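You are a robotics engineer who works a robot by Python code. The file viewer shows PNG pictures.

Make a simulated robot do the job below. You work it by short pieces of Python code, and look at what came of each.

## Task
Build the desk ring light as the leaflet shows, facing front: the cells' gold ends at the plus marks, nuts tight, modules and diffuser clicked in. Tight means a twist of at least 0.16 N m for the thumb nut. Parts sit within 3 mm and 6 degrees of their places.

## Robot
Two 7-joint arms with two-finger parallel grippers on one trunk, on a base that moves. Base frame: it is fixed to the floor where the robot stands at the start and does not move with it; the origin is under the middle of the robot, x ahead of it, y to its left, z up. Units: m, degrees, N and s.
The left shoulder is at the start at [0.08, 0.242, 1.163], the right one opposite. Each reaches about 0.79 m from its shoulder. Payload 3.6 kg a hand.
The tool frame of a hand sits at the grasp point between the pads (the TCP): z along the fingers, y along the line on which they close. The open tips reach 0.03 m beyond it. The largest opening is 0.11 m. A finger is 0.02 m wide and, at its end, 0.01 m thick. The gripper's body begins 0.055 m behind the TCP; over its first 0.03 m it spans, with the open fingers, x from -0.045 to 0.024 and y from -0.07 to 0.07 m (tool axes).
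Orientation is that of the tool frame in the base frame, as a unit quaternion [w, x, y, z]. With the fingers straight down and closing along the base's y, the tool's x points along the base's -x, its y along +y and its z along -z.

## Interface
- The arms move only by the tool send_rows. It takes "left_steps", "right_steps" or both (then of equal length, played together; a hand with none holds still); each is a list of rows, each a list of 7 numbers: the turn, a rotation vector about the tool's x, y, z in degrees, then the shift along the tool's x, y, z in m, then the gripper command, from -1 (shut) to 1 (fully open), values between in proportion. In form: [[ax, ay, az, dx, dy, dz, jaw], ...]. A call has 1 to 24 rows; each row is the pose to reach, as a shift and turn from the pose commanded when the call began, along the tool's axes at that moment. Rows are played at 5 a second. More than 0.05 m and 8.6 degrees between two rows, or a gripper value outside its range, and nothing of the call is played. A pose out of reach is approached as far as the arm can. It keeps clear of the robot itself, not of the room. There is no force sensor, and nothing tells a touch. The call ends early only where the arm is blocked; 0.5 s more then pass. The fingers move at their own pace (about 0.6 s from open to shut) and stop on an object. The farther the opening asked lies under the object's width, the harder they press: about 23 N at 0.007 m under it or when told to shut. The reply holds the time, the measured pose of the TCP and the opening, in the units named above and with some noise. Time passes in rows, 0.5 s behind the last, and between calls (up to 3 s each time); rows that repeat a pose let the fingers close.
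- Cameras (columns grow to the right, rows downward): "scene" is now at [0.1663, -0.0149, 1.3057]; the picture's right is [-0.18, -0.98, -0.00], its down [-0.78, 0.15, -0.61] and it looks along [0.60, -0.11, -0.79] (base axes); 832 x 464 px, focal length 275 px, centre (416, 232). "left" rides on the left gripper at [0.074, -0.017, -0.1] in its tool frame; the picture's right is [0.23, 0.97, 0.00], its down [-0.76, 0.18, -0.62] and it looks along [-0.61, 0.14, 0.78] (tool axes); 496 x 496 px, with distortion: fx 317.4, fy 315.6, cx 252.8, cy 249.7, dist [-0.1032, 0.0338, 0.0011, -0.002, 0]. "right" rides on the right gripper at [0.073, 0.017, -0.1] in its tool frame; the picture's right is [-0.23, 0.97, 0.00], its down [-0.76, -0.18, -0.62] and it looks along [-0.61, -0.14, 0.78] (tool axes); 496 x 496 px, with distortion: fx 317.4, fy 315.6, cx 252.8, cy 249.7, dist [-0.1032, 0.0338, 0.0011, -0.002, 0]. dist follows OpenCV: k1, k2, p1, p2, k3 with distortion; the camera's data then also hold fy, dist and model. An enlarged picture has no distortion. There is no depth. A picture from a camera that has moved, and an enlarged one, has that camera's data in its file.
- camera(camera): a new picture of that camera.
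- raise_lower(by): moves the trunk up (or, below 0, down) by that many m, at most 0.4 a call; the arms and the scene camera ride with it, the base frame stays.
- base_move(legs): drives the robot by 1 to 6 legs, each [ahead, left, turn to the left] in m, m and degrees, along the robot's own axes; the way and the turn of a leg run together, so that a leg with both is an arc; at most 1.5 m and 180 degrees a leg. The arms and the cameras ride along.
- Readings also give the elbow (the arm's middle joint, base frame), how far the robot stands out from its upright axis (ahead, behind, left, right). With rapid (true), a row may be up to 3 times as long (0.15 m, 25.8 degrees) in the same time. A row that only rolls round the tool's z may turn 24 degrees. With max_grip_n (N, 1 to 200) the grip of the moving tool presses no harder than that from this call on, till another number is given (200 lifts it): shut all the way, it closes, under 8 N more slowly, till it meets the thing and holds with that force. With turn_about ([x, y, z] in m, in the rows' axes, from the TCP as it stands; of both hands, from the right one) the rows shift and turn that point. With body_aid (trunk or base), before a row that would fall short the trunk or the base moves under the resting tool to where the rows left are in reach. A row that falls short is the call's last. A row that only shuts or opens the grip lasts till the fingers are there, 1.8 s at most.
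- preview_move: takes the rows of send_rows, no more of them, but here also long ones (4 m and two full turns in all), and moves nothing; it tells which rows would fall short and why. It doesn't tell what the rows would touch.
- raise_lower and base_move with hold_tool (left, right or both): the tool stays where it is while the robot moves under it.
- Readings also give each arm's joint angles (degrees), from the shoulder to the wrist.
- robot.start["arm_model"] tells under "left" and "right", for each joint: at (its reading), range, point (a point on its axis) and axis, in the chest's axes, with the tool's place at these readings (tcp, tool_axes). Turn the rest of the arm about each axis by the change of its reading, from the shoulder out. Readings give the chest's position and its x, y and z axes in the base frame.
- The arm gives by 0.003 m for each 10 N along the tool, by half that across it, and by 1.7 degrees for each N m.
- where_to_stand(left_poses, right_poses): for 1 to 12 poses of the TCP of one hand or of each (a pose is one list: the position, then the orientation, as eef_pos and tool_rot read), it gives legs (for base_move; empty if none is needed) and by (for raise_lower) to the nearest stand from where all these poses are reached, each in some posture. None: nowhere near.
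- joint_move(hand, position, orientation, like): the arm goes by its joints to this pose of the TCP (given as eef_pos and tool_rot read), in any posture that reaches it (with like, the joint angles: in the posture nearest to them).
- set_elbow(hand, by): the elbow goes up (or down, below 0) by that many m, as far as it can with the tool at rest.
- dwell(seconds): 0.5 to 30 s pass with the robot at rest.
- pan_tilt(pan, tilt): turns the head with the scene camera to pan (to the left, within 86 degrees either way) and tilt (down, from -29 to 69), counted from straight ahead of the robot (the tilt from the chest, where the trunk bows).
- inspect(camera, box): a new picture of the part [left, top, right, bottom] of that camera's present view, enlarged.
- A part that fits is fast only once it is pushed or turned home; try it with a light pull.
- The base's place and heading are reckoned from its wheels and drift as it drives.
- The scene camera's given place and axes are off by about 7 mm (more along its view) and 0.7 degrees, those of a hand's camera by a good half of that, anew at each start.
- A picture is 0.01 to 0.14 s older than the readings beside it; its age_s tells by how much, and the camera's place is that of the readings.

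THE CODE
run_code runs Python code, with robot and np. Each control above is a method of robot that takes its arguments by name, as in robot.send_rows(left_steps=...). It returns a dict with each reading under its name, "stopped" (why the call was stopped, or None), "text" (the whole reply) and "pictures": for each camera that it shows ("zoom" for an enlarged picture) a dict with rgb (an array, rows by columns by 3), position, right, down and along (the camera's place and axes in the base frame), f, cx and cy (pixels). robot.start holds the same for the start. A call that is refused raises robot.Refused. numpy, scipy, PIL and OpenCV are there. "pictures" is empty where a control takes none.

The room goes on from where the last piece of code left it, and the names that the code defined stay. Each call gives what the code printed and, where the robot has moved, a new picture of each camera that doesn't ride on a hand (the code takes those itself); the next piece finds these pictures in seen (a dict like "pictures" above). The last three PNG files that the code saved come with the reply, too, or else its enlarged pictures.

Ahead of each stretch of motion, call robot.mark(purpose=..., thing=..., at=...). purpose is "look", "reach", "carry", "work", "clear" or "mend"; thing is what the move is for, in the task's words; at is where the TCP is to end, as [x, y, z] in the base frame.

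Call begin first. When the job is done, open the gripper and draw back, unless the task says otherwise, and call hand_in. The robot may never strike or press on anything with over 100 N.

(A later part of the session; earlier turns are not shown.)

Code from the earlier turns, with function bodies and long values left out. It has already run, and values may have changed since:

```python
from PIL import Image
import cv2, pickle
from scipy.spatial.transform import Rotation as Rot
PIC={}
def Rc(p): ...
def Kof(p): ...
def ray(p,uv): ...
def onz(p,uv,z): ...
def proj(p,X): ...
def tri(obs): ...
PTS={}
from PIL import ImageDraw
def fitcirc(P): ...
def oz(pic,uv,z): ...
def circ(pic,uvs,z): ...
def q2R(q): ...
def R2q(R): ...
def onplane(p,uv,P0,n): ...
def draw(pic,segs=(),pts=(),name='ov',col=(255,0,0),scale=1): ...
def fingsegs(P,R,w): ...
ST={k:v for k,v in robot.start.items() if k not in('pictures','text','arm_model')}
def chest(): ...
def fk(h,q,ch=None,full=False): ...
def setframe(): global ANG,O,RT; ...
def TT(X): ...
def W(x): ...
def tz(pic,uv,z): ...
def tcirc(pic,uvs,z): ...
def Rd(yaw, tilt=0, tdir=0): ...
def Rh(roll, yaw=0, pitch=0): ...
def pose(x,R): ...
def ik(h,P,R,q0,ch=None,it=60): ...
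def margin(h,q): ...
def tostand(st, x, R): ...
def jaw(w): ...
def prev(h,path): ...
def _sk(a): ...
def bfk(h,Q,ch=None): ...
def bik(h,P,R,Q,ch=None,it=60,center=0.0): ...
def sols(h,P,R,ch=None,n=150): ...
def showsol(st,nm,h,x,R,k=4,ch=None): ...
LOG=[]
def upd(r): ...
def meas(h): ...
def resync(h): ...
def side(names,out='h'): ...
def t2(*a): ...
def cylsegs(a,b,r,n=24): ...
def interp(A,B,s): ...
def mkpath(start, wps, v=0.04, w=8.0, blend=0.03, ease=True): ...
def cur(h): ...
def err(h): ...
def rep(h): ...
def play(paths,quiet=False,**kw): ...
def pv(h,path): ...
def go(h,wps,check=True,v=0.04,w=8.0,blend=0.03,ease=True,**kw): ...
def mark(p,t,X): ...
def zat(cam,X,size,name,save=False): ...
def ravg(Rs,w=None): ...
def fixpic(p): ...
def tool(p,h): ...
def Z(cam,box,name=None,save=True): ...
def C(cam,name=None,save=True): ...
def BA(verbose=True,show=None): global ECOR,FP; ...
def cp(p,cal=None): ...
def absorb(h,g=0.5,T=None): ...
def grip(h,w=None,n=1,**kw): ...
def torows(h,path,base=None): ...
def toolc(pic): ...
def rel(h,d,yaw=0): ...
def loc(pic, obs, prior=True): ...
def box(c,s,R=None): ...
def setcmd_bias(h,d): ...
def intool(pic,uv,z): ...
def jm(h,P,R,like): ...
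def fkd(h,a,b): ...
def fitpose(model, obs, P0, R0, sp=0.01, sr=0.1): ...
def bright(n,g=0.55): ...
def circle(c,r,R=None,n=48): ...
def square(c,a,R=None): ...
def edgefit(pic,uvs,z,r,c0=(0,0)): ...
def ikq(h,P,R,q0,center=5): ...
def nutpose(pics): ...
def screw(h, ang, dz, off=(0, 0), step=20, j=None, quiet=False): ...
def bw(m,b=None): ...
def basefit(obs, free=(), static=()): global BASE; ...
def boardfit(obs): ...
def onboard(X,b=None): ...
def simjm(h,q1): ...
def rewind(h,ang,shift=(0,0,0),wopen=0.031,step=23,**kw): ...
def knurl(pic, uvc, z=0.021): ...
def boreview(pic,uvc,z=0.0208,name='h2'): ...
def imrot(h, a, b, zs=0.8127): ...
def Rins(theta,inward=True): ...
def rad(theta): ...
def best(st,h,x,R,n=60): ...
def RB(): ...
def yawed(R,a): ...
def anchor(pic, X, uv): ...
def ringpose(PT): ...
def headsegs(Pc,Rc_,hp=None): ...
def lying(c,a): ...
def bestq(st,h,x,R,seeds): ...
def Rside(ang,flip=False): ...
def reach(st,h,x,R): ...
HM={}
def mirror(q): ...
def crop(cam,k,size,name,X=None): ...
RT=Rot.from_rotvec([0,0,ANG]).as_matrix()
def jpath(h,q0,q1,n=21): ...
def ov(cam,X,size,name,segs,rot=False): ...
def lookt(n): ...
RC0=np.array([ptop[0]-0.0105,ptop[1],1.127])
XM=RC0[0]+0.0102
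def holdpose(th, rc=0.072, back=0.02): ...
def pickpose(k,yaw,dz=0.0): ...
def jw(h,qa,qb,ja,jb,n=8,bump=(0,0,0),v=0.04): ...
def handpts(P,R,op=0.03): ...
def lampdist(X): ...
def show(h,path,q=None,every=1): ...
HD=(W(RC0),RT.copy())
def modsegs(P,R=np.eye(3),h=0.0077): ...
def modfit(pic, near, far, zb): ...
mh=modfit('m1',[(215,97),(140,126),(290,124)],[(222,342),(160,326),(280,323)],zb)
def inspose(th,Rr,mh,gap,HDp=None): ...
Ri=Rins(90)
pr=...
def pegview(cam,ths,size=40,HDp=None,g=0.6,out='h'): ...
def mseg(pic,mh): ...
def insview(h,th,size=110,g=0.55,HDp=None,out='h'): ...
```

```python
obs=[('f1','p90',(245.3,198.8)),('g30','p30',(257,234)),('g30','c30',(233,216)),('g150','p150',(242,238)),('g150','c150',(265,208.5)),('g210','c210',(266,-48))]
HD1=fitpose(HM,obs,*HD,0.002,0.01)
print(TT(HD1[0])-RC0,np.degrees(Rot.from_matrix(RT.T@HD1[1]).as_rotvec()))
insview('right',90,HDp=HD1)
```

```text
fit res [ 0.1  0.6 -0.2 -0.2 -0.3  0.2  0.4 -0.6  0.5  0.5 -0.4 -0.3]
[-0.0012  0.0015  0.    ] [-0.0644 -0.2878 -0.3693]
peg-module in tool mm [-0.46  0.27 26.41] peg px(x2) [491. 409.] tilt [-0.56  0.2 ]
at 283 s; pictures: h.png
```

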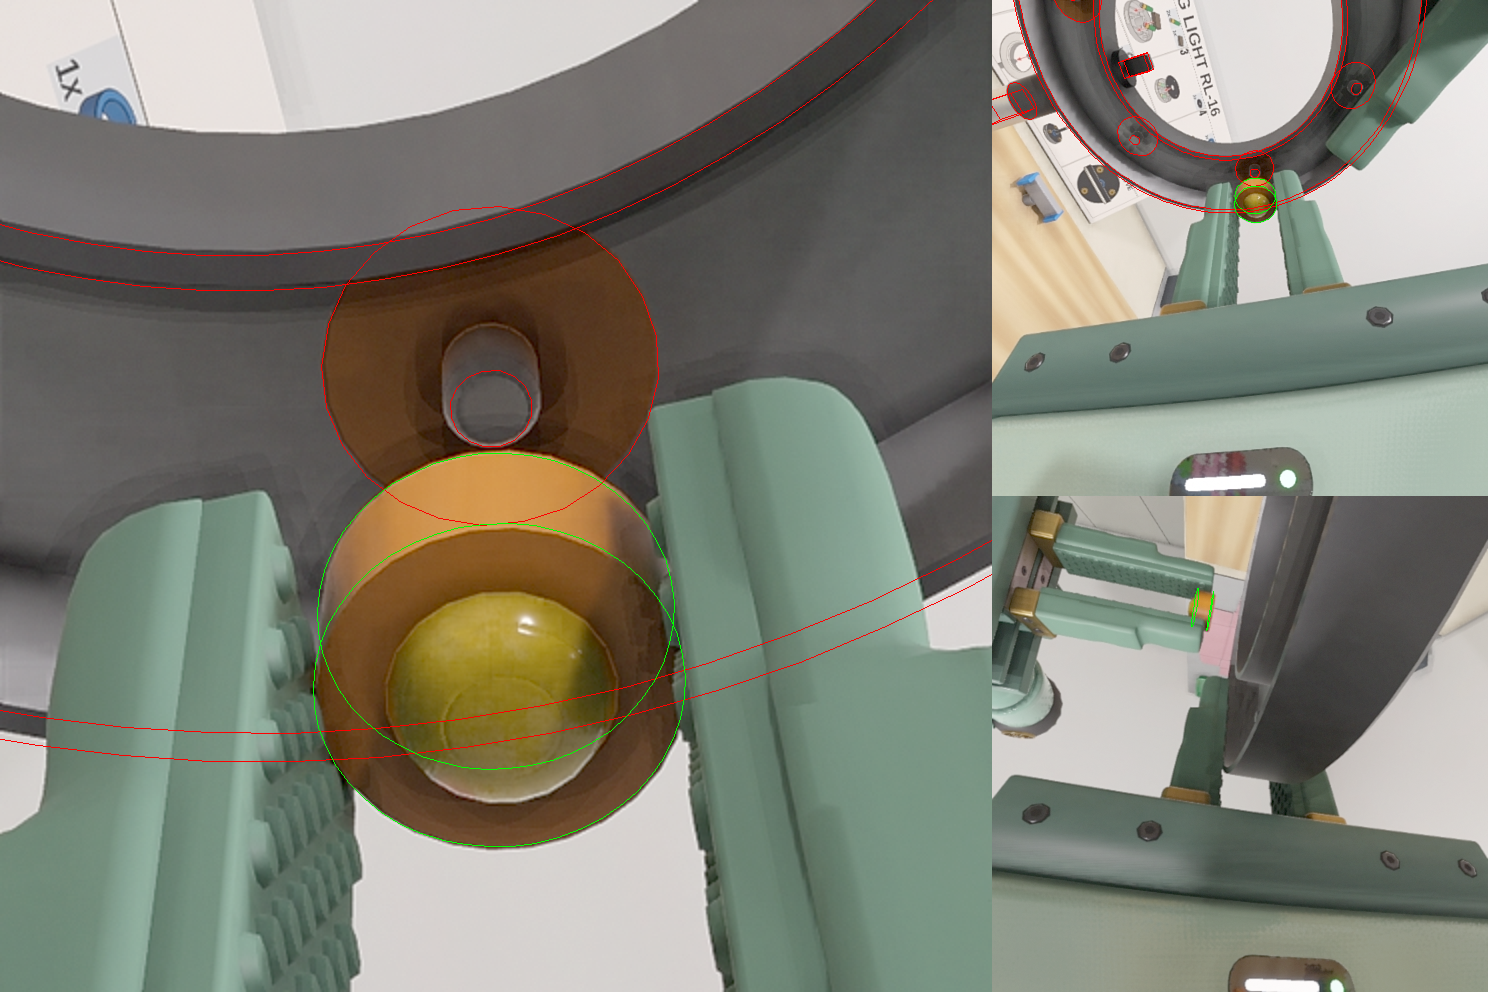

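```python
def tmove(h,d,v=0.006,j=None,**kw):
    P,R,J=cur(h); return go(h,[(P+R@np.array(d,float),R,J if j is None else j)],v=v,check=False,**kw)
HD=HD1
tmove('right',[-0.0005,0.0003,0.0244],v=0.007)
insview('right',90,size=130)
pegview('right',(30,150),size=60,g=0.5,out='h2')
```

```text
right t 284.2 tcp [-0.0392 -0.0498  1.1286] err mm [-0.8  0.4  1.3] deg [ 0.06 -0.05  0.21] open 0.0181 q [ 100   30  -98  130   30 -109 -139] chest [0.0925, -0.0741, 1.1664]
peg-module in tool mm [ 0.61 -1.52  0.71] peg px(x2) [477. 500.] tilt [-0.5   0.25]
30 [239.2 256.5] [207.8 233.3]
150 [252.3 249.7] [283.9 213.7]
at 284 s; pictures: scene, h.png, h2.png
```

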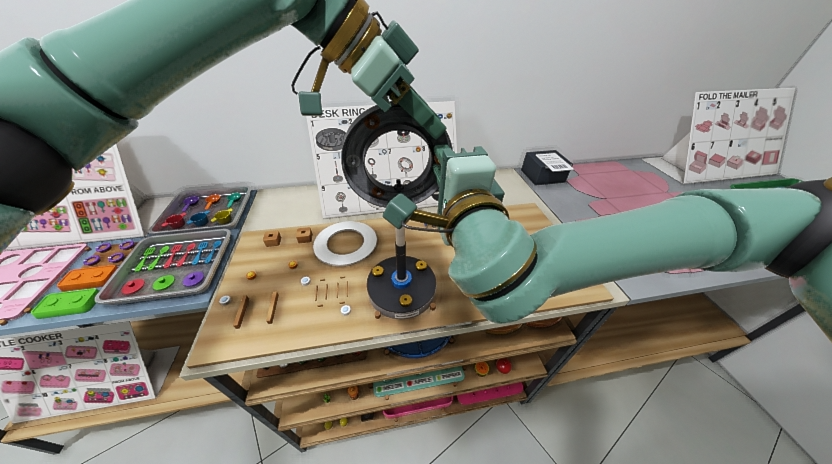

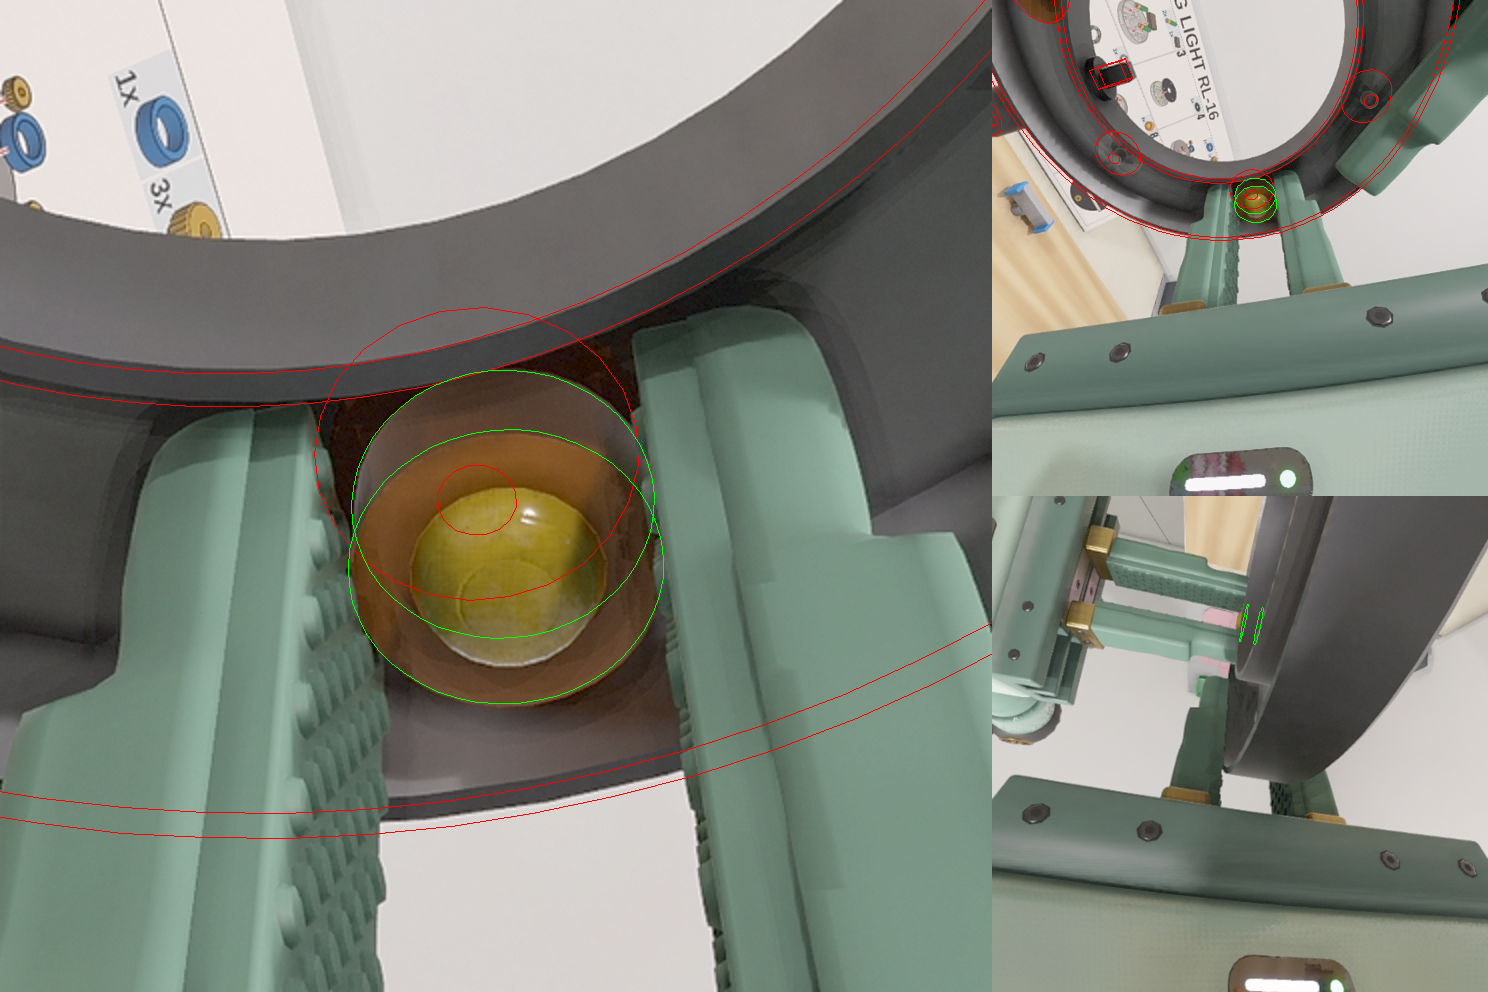

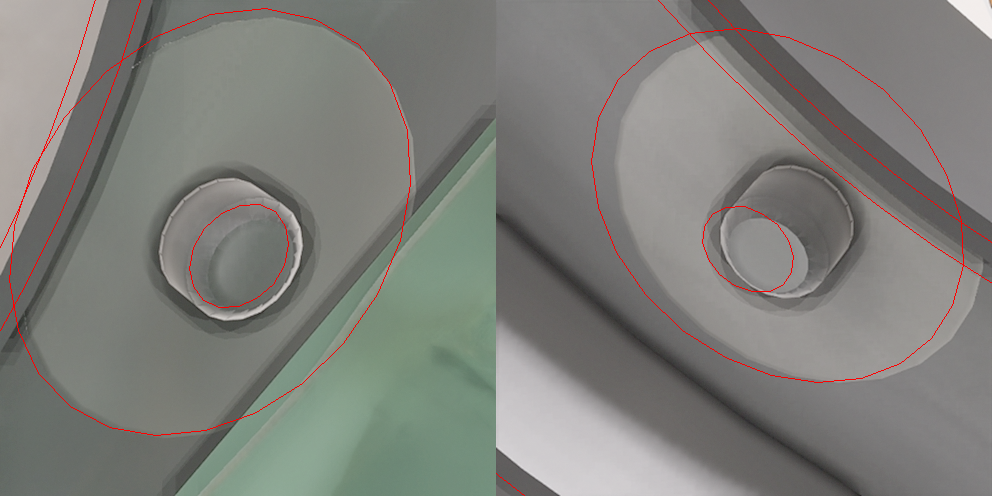

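```python
def refit(h,th,obs,sr=0.003):
    global HD
    HD=fitpose(HM,obs,*HD,0.002,sr); Pt,Rt=toolc(obs[0][0]); d=(HD[0]+HD[1]@HM[f'p{th}']-Pt)@Rt-mh
    print('ring',((TT(HD[0])-RC0)*1000).round(1),np.degrees(Rot.from_matrix(RT.T@HD[1]).as_rotvec()).round(2),'peg-module',(d*1000).round(2)); return d
d=refit('right',90,[('g30','p30',(249,263)),('g150','p150',(273,255)),('g150','c150',(304,217)),('g30','c30',(214,238))])
```

```text
fit res [-0.9 -0.4  0.  -0.6 -0.1  0.5  1.   0.5]
ring [-0.4  0.8  0.7] [-0.11 -0.26 -0.34] peg-module [-0.05 -0.83  1.46]
at 284 s; pictures: none, as the robot has not moved
```

```python
P,R,J=cur('right')
mark('work','orange module',P+R@[0,0,0.008])
go('right',[(P+R@[0,-0.0008,0.001],R,J,0.001),(P+R@[0,-0.0008,0.008],R,J,0.0015)],check=False,blend=0.0003)
print(fkd('right',LOG[-2],LOG[-1]),fkd('left',LOG[-2],LOG[-1]))
insview('right',90,size=130)
pegview('right',(30,150),size=60,g=0.5,out='h2')
```

```text
right t 285.8 tcp [-0.0333 -0.0492  1.1271] err mm [-2.9  1.   0.5] deg [ 0.06 -0.05  0.34] open 0.0181 q [ 100   30  -98  128   30 -107 -139] chest [0.0923, -0.0741, 1.1664]
[ 6.1216  0.536  -1.4153] [ 0.36   -0.1153 -0.7894]
peg-module in tool mm [ 0.08  0.91 -4.53] peg px(x2) [504. 519.] tilt [-0.61  0.2 ]
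30 [243.  250.1] [207.5 225.5]
150 [249.1 255.8] [281.2 217.7]
at 286 s; pictures: scene, h.png, h2.png
```

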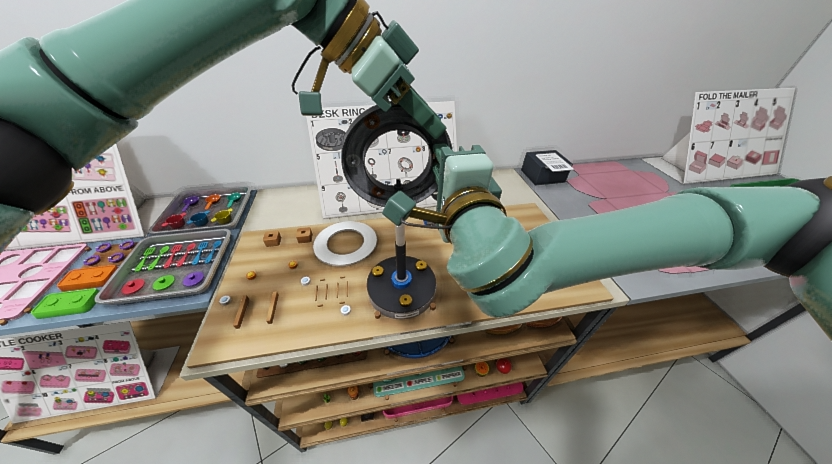

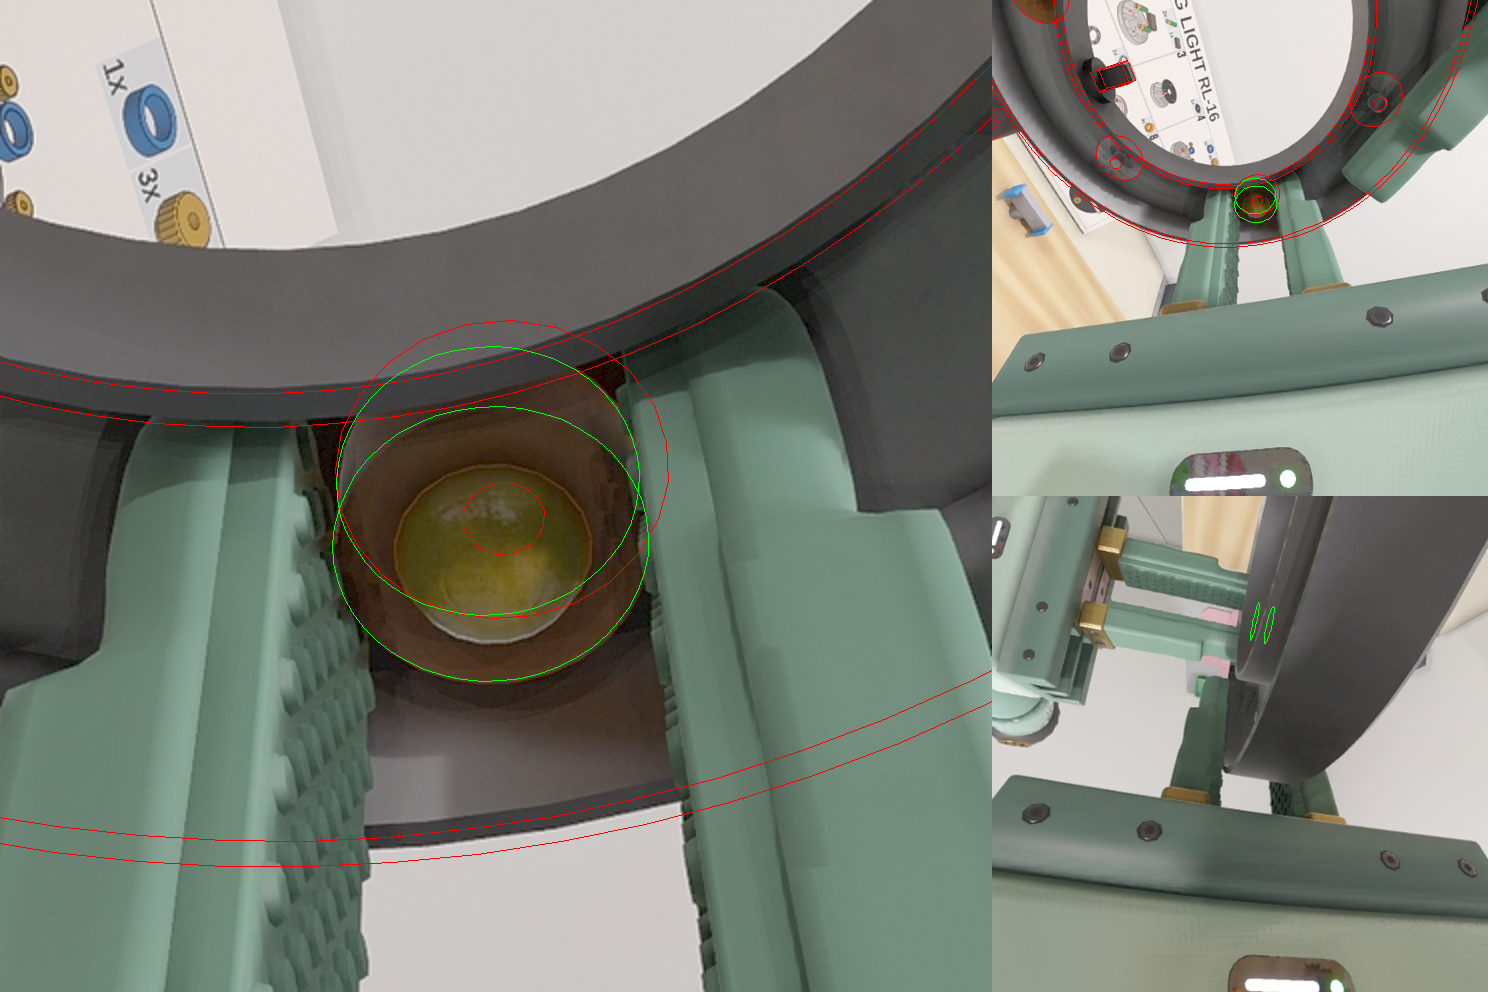

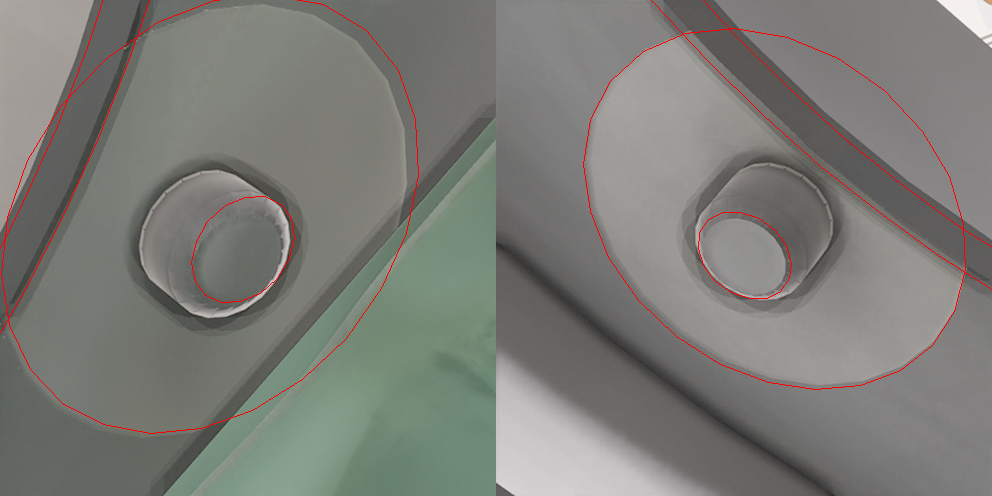

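```python
d=refit('right',90,[('g30','p30',(239,255)),('g150','p150',(245,256)),('g150','c150',(279,218)),('g30','c30',(203,229))],sr=0.006)
PIC['k30a']=PIC['g30']; PIC['k150a']=PIC['g150']
def fixbox(h,X,size):
    u=proj(cp(C(h)),X)[0]; l=np.clip(u[0]-size/2,0,496-size); t=np.clip(u[1]-size/2,0,496-size); return [round(l),round(t),round(l)+size,round(t)+size]
BX={th:fixbox('right',HD[0]+HD[1]@HM[f'p{th}'],70) for th in(30,150)}
def snap(h,tag):
    for k,b in BX.items(): Z(h,b,f'k{k}{tag}',False)
def flow(a,b):
    A=cv2.cvtColor(PIC[a]['rgb'],cv2.COLOR_RGB2GRAY).astype(np.float32); Bq=cv2.cvtColor(PIC[b]['rgb'],cv2.COLOR_RGB2GRAY).astype(np.float32)
    A=cv2.GaussianBlur(A,(0,0),2); Bq=cv2.GaussianBlur(Bq,(0,0),2)
    m=cv2.matchTemplate(Bq,A[168:328,168:328],cv2.TM_CCOEFF_NORMED); _,s,_,l=cv2.minMaxLoc(m); return np.array(l)-168,round(s,2)
snap('right','a')
tmove('right',[0,0,0.003],v=0.001)
print(fkd('right',LOG[-2],LOG[-1]),fkd('left',LOG[-2],LOG[-1]))
snap('right','b')
for k in BX: print(k,flow(f'k{k}a',f'k{k}b'))
side([bright(f'k{k}{t}',0.5) for k in BX for t in 'ab'],'h2')
insview('right',90,size=130)
```

```text
fit res [-0.2 -0.3  0.5  0.  -0.5 -0.   0.2  0.3]
ring [-0.4  0.7  0.5] [-0.04 -0.32 -0.33] peg-module [ 0.    0.66 -4.5 ]
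right t 286.9 tcp [-0.0306 -0.0487  1.1284] err mm [-3.2  1.5  1.8] deg [ 0.16 -0.33  0.28] open 0.0181 q [ 101   30  -98  128   29 -106 -140] chest [0.0922, -0.074, 1.1664]
[2.3899 0.2425 1.1378] [ 1.077  -0.1013  0.9624]
30 (array([-4,  7]), 0.99)
150 (array([-9,  7]), 1.0)
peg-module in tool mm [-0.48 -0.59 -6.48] peg px(x2) [490. 532.] tilt [-0.58  0.05]
at 287 s; pictures: scene, h2.png, h.png
```

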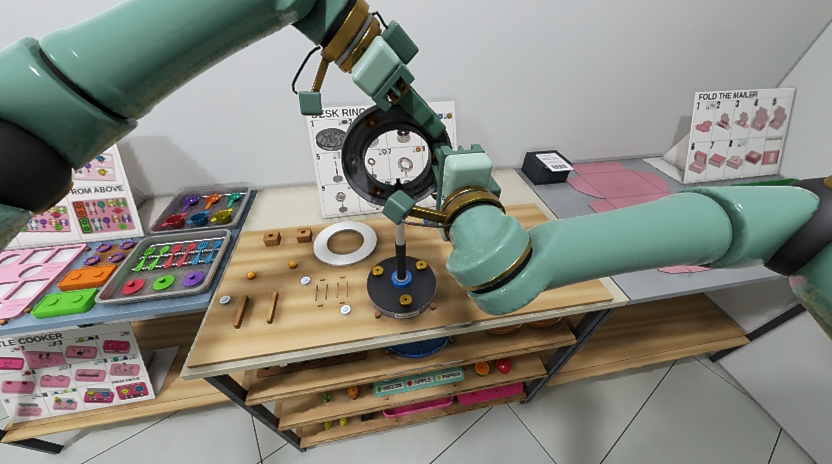

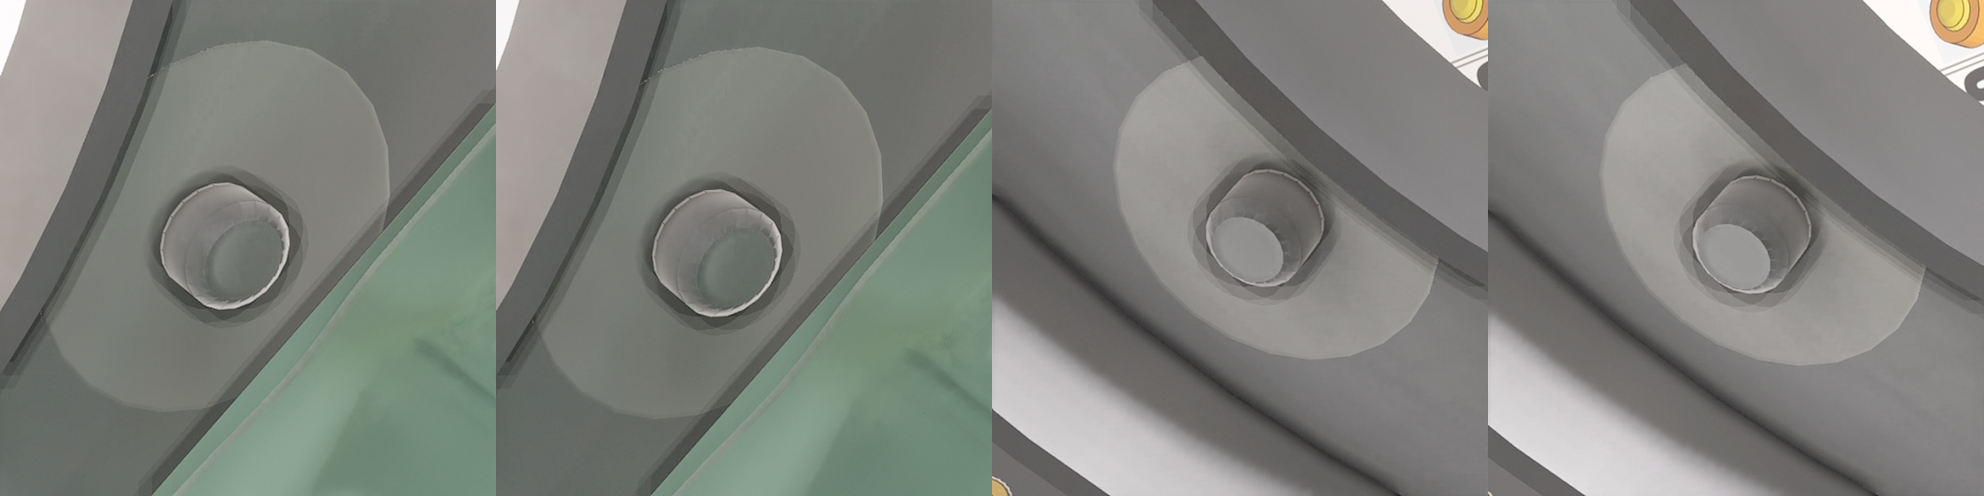

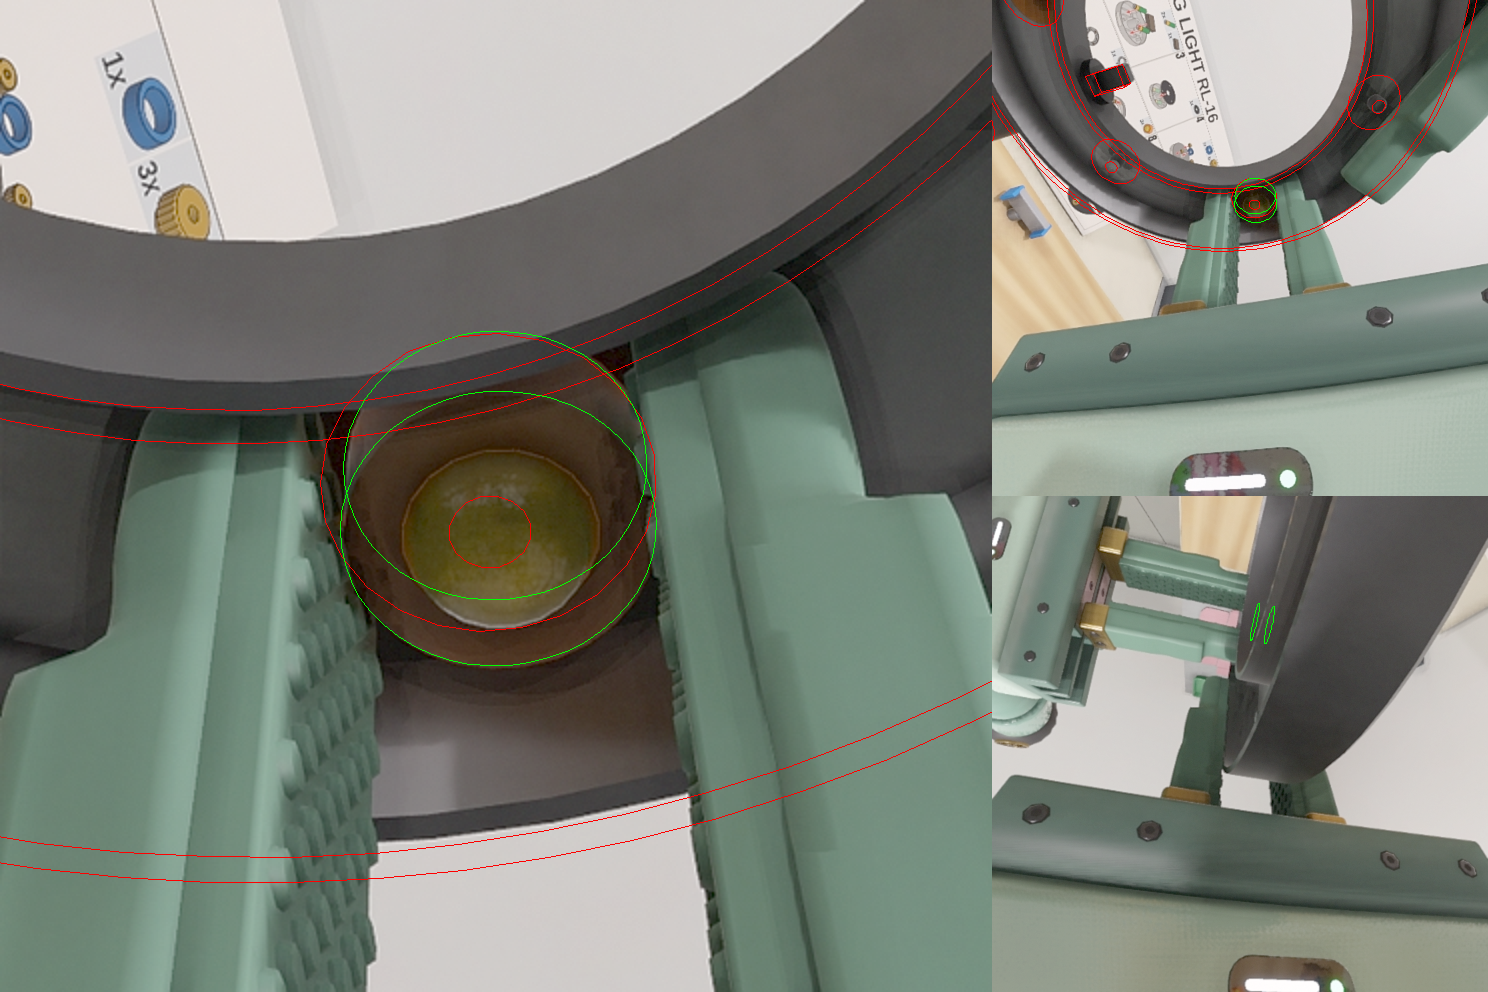

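```python
def relmove(h,ta,tb):
    # shift of the ring relative to the hand (tool axes, mm) from the patches' image motion
    A=[];b=[]
    for k in BX:
        f,s=flow(f'k{k}{ta}',f'k{k}{tb}'); p=cp(f'k{k}{ta}'); Pt,Rt=toolc(f'k{k}{ta}'); X=BXP[k]
        Xw=Pt+Rt@X; J=np.array([(proj(p,Xw+Rt[:,i]*0.001)[0]-proj(p,Xw)[0]) for i in range(3)]).T; A.append(J); b.append(f); print(k,f,s,end='; ')
    A=np.vstack(A); b=np.hstack(b); x=np.linalg.lstsq(A,b,rcond=None)[0]; z=(A[:,2]@b)/(A[:,2]@A[:,2]); print('xyz',x.round(2),'z only',round(z,2)); return x
Pt,Rt=toolc('k30a'); BXP={th:(HD[0]+HD[1]@HM[f'p{th}']-Pt)@Rt for th in BX}
relmove('right','a','b')
tmove('right',[0,0,0.003],v=0.001)
print(fkd('right',LOG[-2],LOG[-1]),fkd('left',LOG[-2],LOG[-1]))
snap('right','c'); relmove('right','b','c')
insview('right',90,size=130)
```

```text
30 [-4  7] 0.99; 150 [-9  7] 1.0; xyz [-0.11 -0.44 -0.66] z only -0.82
right t 287.8 tcp [-0.0305 -0.0478  1.128 ] err mm [-6.2  2.4  1.4] deg [ 0.11 -0.39  0.33] open 0.0181 q [ 101   30  -98  128   29 -106 -140] chest [0.0919, -0.0739, 1.1665]
[ 1.234   0.5623 -0.7898] [1.488  0.8244 0.1832]
30 [2 1] 0.99; 150 [-1  0] 1.0; xyz [ 0.03  0.03 -0.21] z only -0.18
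peg-module in tool mm [-1.2  -0.44 -7.68] peg px(x2) [495. 544.] tilt [-0.67 -0.05]
at 288 s; pictures: scene, h.png
```

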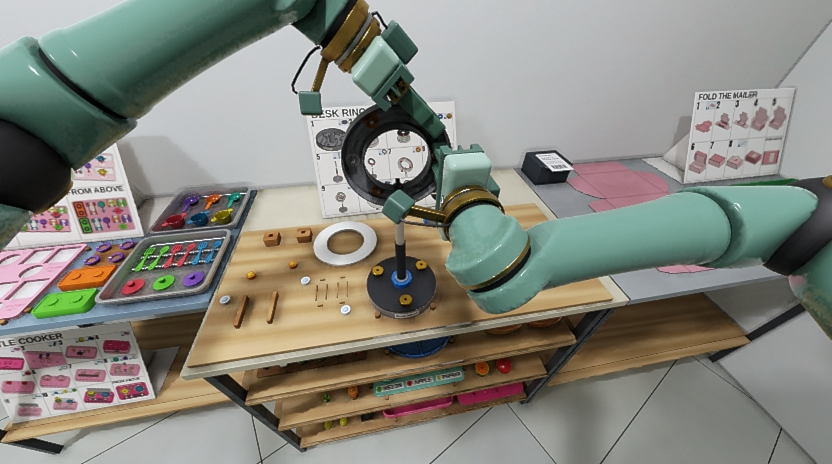

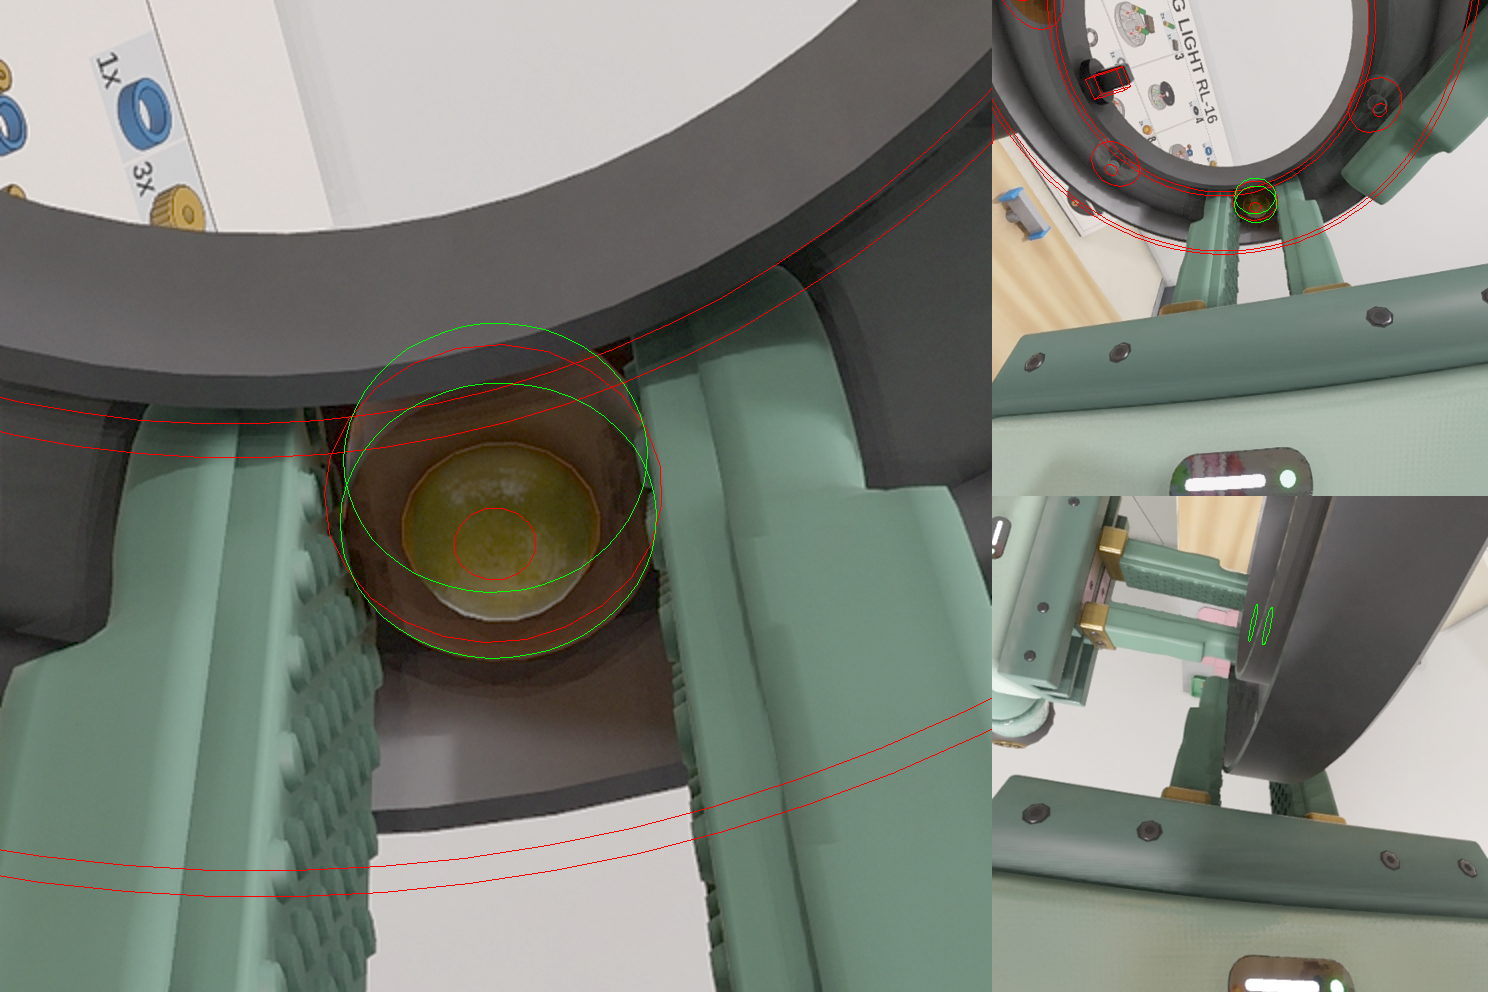

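```python
tmove('right',[0,0,-0.0105],v=0.0025)
print(fkd('right',LOG[-2],LOG[-1]),fkd('left',LOG[-2],LOG[-1]))
snap('right','d'); relmove('right','c','d')
insview('right',90,size=130)
```

```text
right t 289.2 tcp [-0.0346 -0.0496  1.128 ] err mm [0.3 0.6 1.4] deg [ 0.06 -0.05 -0.01] open 0.0181 q [ 100   30  -98  129   30 -108 -139] chest [0.0924, -0.0741, 1.1664]
[-5.1523 -1.4819  0.3566] [-3.7029 -0.7196 -0.6393]
30 [-4 -3] 0.96; 150 [-1  1] 0.99; xyz [ 0.04 -0.14  0.17] z only 0.21
peg-module in tool mm [ 0.07 -0.43 -3.22] peg px(x2) [489. 521.] tilt [-0.26  0.28]
at 289 s; pictures: scene, h.png
```

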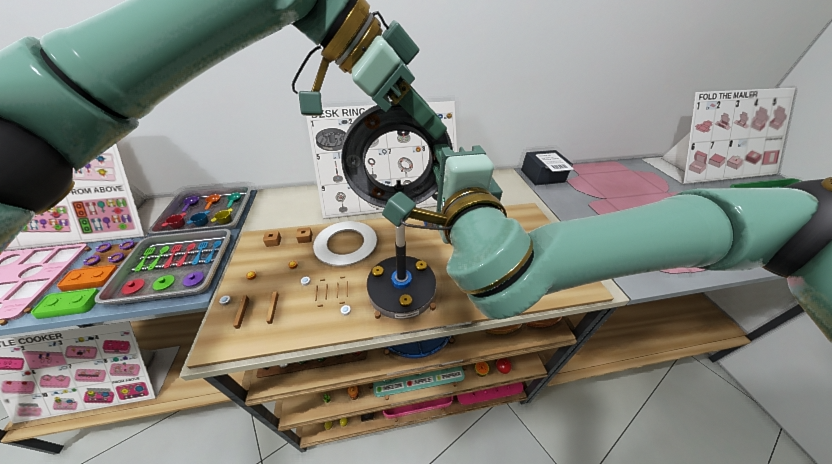

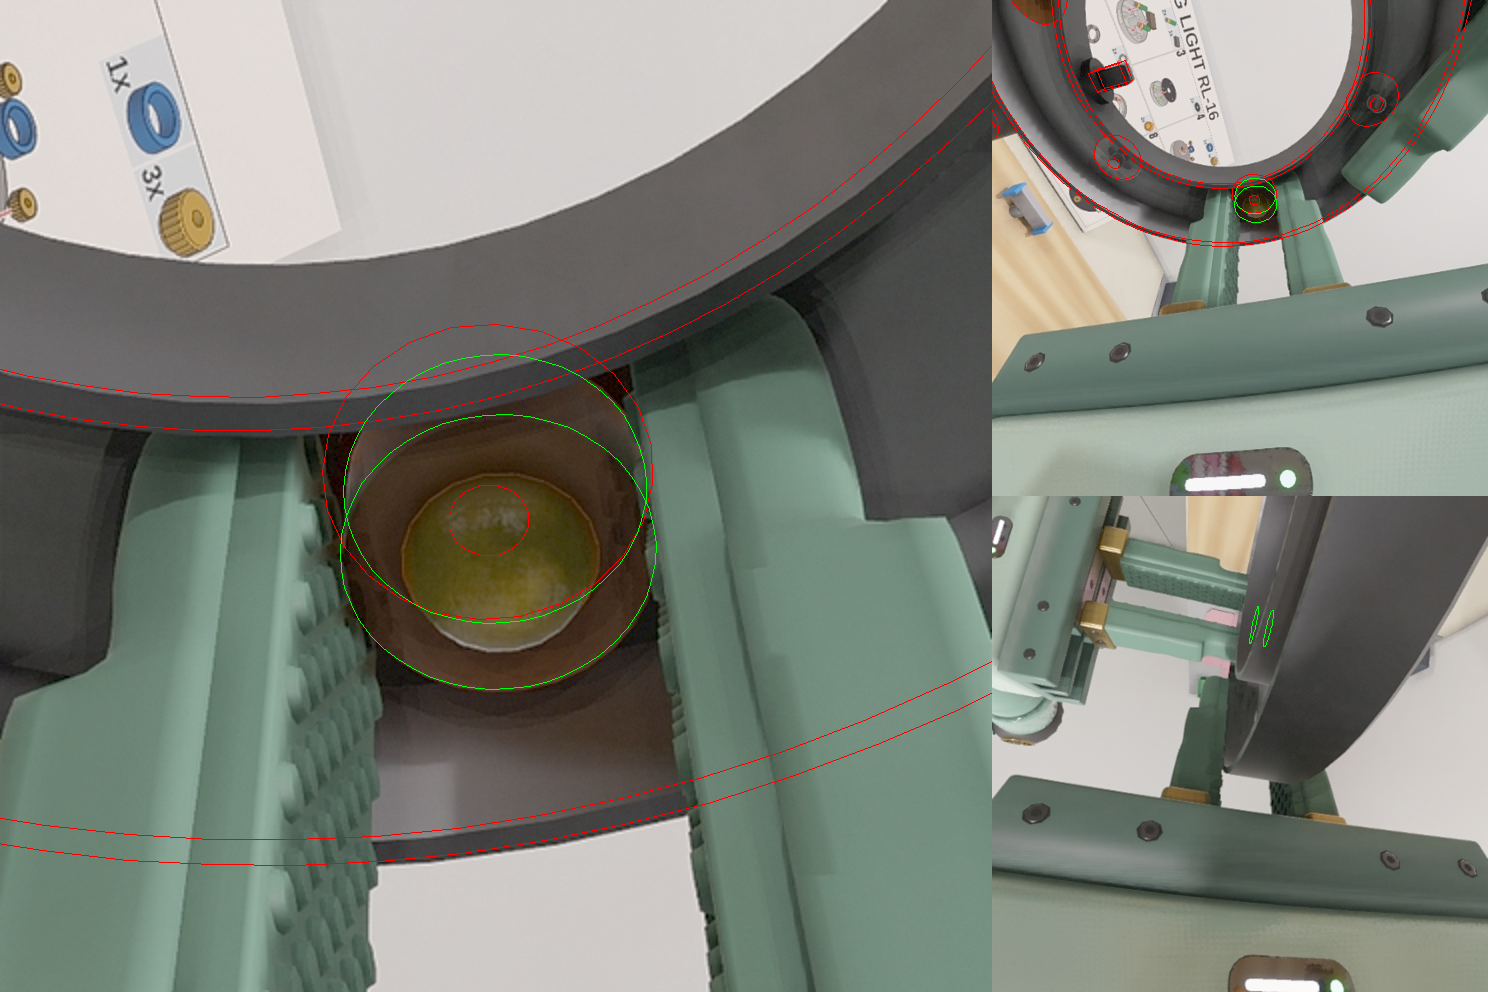

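```python
def tophold(side='right'):
    s=1 if side=='right' else -1
    x=RC0+[0,-0.0141*s,0.094]; x[0]=XM
    return W(x),(Rside(45,True) if side=='right' else Rside(-45))
def pickpose(k,yaw,dz=0.0,inward=True):
    R=Rd(yaw); P=PTS[k].copy(); P[2]=0.8442+dz; return P+(0.0012 if inward else -0.0012)*R[:,0],R
def mind(pa,pb):
    n=max(len(pa),len(pb)); pa=pa+[pa[-1]]*(n-len(pa)); pb=pb+[pb[-1]]*(n-len(pb))
    return [int(1000*np.linalg.norm(handpts(a[0],a[1])[:,None]-handpts(b[0],b[1])[None],axis=2).min()) for a,b in zip(pa,pb)]
P,R,_=cur('right'); jo=jaw(0.0225)
Pth,Rth=tophold(); Ppre=Pth-Rth[:,2]*0.035
wr1=(P+R@[0,0,-0.02],R,jo,0.01); wr2=(P+R@[0,0,-0.035],R,jo,0.02)
qa,_=ikq('right',wr2[0],R,ST['right_joint angles'],0); qb,ok=ikq('right',Ppre,Rth,[110,20,-70,75,135,-90,0],0); print(qa.round(),qb.round(),ok)
pr=mkpath((P,R,jo),[wr1,wr2]+jw('right',qa,qb,jo,jaw(0.042),bump=(-0.03,-0.08,0.0))+[(Pth,Rth,jaw(0.042),0.012)],v=0.04,w=8.4,blend=0.012)
show('right',pr); print(pv('right',pr))
P,R,_=cur('left'); jl=jaw(0.04)
wl1=(P+RT@[0,0.035,0.03],R,jl,0.02); wl2=(P+RT@[0,0.13,0.04],R,jl)
Pp,Rp=pickpose('o1',-70,0.035,False)
qa,_=ikq('left',wl2[0],R,ST['left_joint angles'],0); qb,ok=ikq('left',Pp+[0,0,0.03],Rp,[90,33,-85,58,112,-92,-45],0); print(qa.round(),qb.round(),ok)
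pl=mkpath((P,R,jl),[wl1,wl2]+jw('left',qa,qb,jl,jaw(0.032),bump=(0,0.05,0.02))+[(Pp,Rp,jaw(0.032),0.012)],v=0.035,w=8.4,blend=0.02)
show('left',pl); print(pv('left',pl)); print(mind(pr,pl))
```

```text
[  97.   31.  -96.  136.   33. -117. -137.] [ 112.   16.  -66.   57.  158. -111.  -12.] True
0 [-0.04  -0.05   1.127] z [ 1. -0.  0.] op 22.5 lamp 0 low 1.057 [ 100   30  -98  130   30 -109 -139] 
1 [-0.05  -0.05   1.127] z [ 1. -0.  0.] op 22.5 lamp 3 low 1.057 [  99   31  -97  132   31 -112 -138] 
2 [-0.066 -0.051  1.126] z [ 1. -0. -0.] op 22.5 lamp 18 low 1.056 [  98   31  -96  135   32 -116 -137] 
3 [-0.059 -0.069  1.121] z [ 1.   -0.06 -0.07] op 23.4 lamp 9 low 1.05 [  95   33  -93  134   37 -116 -133] 
4 [-0.047 -0.088  1.115] z [ 0.98 -0.11 -0.14] op 24.3 lamp 17 low 1.046 [  94   34  -89  132   42 -115 -130] 
5 [-0.038 -0.106  1.11 ] z [ 0.96 -0.15 -0.22] op 25.2 lamp 35 low 1.043 [  93   36  -86  130   46 -115 -127] 
6 [-0.031 -0.122  1.107] z [ 0.94 -0.19 -0.28] op 26.0 lamp 44 low 1.043 [  92   37  -82  128   51 -115 -122] 
7 [-0.025 -0.137  1.103] z [ 0.91 -0.22 -0.35] op 26.8 lamp 55 low 1.045 [  91   37  -79  126   57 -116 -118] 
8 [-0.02 -0.15  1.1 ] z [ 0.87 -0.25 -0.42] op 27.6 lamp 40 low 1.049 [  90   38  -76  123   62 -117 -114] 
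9 [-0.018 -0.159  1.099] z [ 0.83 -0.26 -0.49] op 28.4 lamp 25 low 1.054 [  90   38  -73  121   67 -118 -108] 
10 [-0.015 -0.168  1.097] z [ 0.79 -0.27 -0.55] op 29.1 lamp 21 low 1.061 [  90   38  -71  119   73 -119 -103] 
11 [-0.013 -0.175  1.096] z [ 0.74 -0.26 -0.61] op 29.9 lamp 33 low 1.06 [  90   37  -69  116   78 -120  -98] 
12 [-0.012 -0.178  1.097] z [ 0.7  -0.25 -0.67] op 30.6 lamp 30 low 1.062 [  91   37  -68  113   84 -122  -91] 
13 [-0.011 -0.18   1.098] z [ 0.65 -0.23 -0.72] op 31.3 lamp 31 low 1.063 [  92   36  -67  110   89 -123  -85] 
14 [-0.011 -0.181  1.099] z [ 0.6  -0.21 -0.77] op 32.1 lamp 37 low 1.066 [  93   36  -66  108   95 -123  -80] 
15 [-0.01  -0.178  1.102] z [ 0.55 -0.17 -0.82] op 32.8 lamp 35 low 1.07 [  95   35  -66  105  100 -124  -74] 
16 [-0.011 -0.172  1.106] z [ 0.5  -0.13 -0.86] op 33.5 lamp 33 low 1.073 [  96   34  -66  101  105 -124  -68] 
17 [-0.011 -0.167  1.11 ] z [ 0.45 -0.08 -0.89] op 34.2 lamp 29 low 1.075 [  98   33  -66   98  110 -123  -62] 
18 [-0.011 -0.159  1.115] z [ 0.4  -0.02 -0.92] op 34.9 lamp 22 low 1.079 [  99   33  -66   95  115 -123  -57] 
19 [-0.011 -0.149  1.123] z [ 0.35  0.04 -0.94] op 35.6 lamp 19 low 1.085 [ 101   31  -67   91  120 -122  -52] 
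20 [-0.011 -0.137  1.131] z [ 0.3   0.11 -0.95] op 36.3 lamp 24 low 1.093 [ 103   30  -67   88  124 -121  -47] 
21 [-0.011 -0.126  1.14 ] z [ 0.26  0.18 -0.95] op 37.0 lamp 30 low 1.102 [ 104   29  -67   85  129 -120  -42] 
22 [-0.011 -0.112  1.152] z [ 0.21  0.26 -0.94] op 37.7 lamp 18 low 1.113 [ 106   27  -68   81  133 -119  -37] 
23 [-0.01  -0.097  1.165] z [ 0.17  0.33 -0.93] op 38.5 lamp 13 low 1.126 [ 107   25  -68   77  138 -117  -33] 
24 [-0.01  -0.083  1.178] z [ 0.13  0.41 -0.9 ] op 39.2 lamp 14 low 1.139 [ 108   24  -68   73  142 -116  -28] 
25 [-0.009 -0.068  1.193] z [ 0.1   0.49 -0.87] op 39.9 lamp 16 low 1.156 [ 109   22  -68   69  146 -114  -24] 
26 [-0.009 -0.054  1.211] z [ 0.05  0.57 -0.82] op 40.6 lamp 17 low 1.176 [ 111   20  -68   64  151 -114  -20] 
27 [-0.008 -0.039  1.229] z [ 0.02  0.64 -0.77] op 41.3 lamp 19 low 1.197 [ 112   18  -67   60  156 -112  -16] 
28 [-0.007 -0.023  1.241] z [ 0.    0.7  -0.71] op 42.0 lamp 22 low 1.212 [ 112   16  -67   58  158 -110  -12] 
29 [-0.007 -0.013  1.233] z [ 0.    0.71 -0.71] op 42.0 lamp 21 low 1.205 [ 111   16  -67   59  156 -107  -13] 
30 [-0.007 -0.005  1.225] z [ 0.    0.71 -0.71] op 42.0 lamp 21 low 1.196 [ 110   16  -68   61  155 -105  -13] 
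31 [-0.007 -0.001  1.221] z [ 0.    0.71 -0.71] op 42.0 lamp 21 low 1.193 [ 110   16  -68   61  154 -104  -13] 
every row is in reach
[110.  39. -68.  87. 146. -94.   3.] [  94.   33.  -93.   62.  119. -100.   -0.] True
0 [-0.008 -0.016  1.199] z [-0.   -0.71 -0.71] op 40.0 lamp 18 low 1.171 [108  22 -71  79 133 -84   5] 
1 [-0.008 -0.001  1.211] z [-0.   -0.71 -0.71] op 40.0 lamp 19 low 1.183 [109  24 -70  80 136 -86   5] 
2 [-0.008  0.019  1.222] z [-0.   -0.71 -0.71] op 40.0 lamp 19 low 1.193 [110  26 -70  81 138 -88   5] 
3 [-0.008  0.051  1.226] z [-0.   -0.71 -0.71] op 40.0 lamp 18 low 1.198 [110  31 -69  83 141 -90   5] 
4 [-0.008  0.084  1.23 ] z [-0.   -0.71 -0.71] op 40.0 lamp 23 low 1.201 [110  36 -68  85 144 -92   4] 
5 [0.    0.115 1.222] z [ 0.01 -0.69 -0.72] op 39.7 lamp 31 low 1.193 [110  39 -68  86 146 -95   3] 
6 [0.021 0.136 1.197] z [ 0.02 -0.65 -0.76] op 38.9 lamp 28 low 1.167 [109  40 -70  83 145 -97   2] 
7 [0.039 0.156 1.171] z [ 0.04 -0.6  -0.8 ] op 38.2 lamp 38 low 1.14 [108  41 -72  81 143 -99   2] 
8 [0.054 0.176 1.143] z [ 0.04 -0.54 -0.84] op 37.4 lamp 59 low 1.111 [ 106   42  -74   79  142 -101    1] 
9 [0.068 0.194 1.113] z [ 0.05 -0.48 -0.88] op 36.7 lamp 86 low 1.08 [ 105   42  -76   77  139 -102    1] 
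10 [0.08 0.21 1.08] z [ 0.05 -0.41 -0.91] op 35.9 lamp 87 low 1.048 [ 103   42  -78   75  136 -103    0] 
11 [0.089 0.224 1.046] z [ 0.05 -0.34 -0.94] op 35.1 lamp 95 low 1.014 [ 101   41  -81   73  133 -103    0] 
12 [0.096 0.235 1.011] z [ 0.04 -0.26 -0.97] op 34.3 lamp 107 low 0.978 [  99   40  -83   71  129 -102    0] 
13 [0.101 0.245 0.975] z [ 0.03 -0.17 -0.99] op 33.5 lamp 119 low 0.943 [  97   38  -85   68  125 -102    0] 
14 [0.104 0.253 0.938] z [ 0.01 -0.08 -1.  ] op 32.7 lamp 135 low 0.907 [  95   36  -88   65  121 -102    0] 
15 [0.104 0.259 0.909] z [ 0.   -0.01 -1.  ] op 32.1 lamp 147 low 0.879 [  93   34  -90   62  118 -101    0] 
16 [0.105 0.26  0.896] z [ 0.  0. -1.] op 32.0 lamp 145 low 0.866 [  91   33  -90   61  117 -100   -1] 
17 [0.105 0.26  0.884] z [ 0.  0. -1.] op 32.0 lamp 143 low 0.854 [ 90  33 -90  60 116 -98  -2] 
18 [0.105 0.26  0.879] z [ 0.  0. -1.] op 32.0 lamp 140 low 0.849 [ 90  32 -90  60 115 -98  -2] 
every row is in reach
[22, 42, 62, 105, 98, 123, 144, 168, 200, 220, 247, 280, 293, 307, 323, 331, 328, 320, 314, 307, 303, 301, 299, 293, 280, 269, 260, 253, 243, 232, 221, 216]
at 289 s; pictures: scene
```

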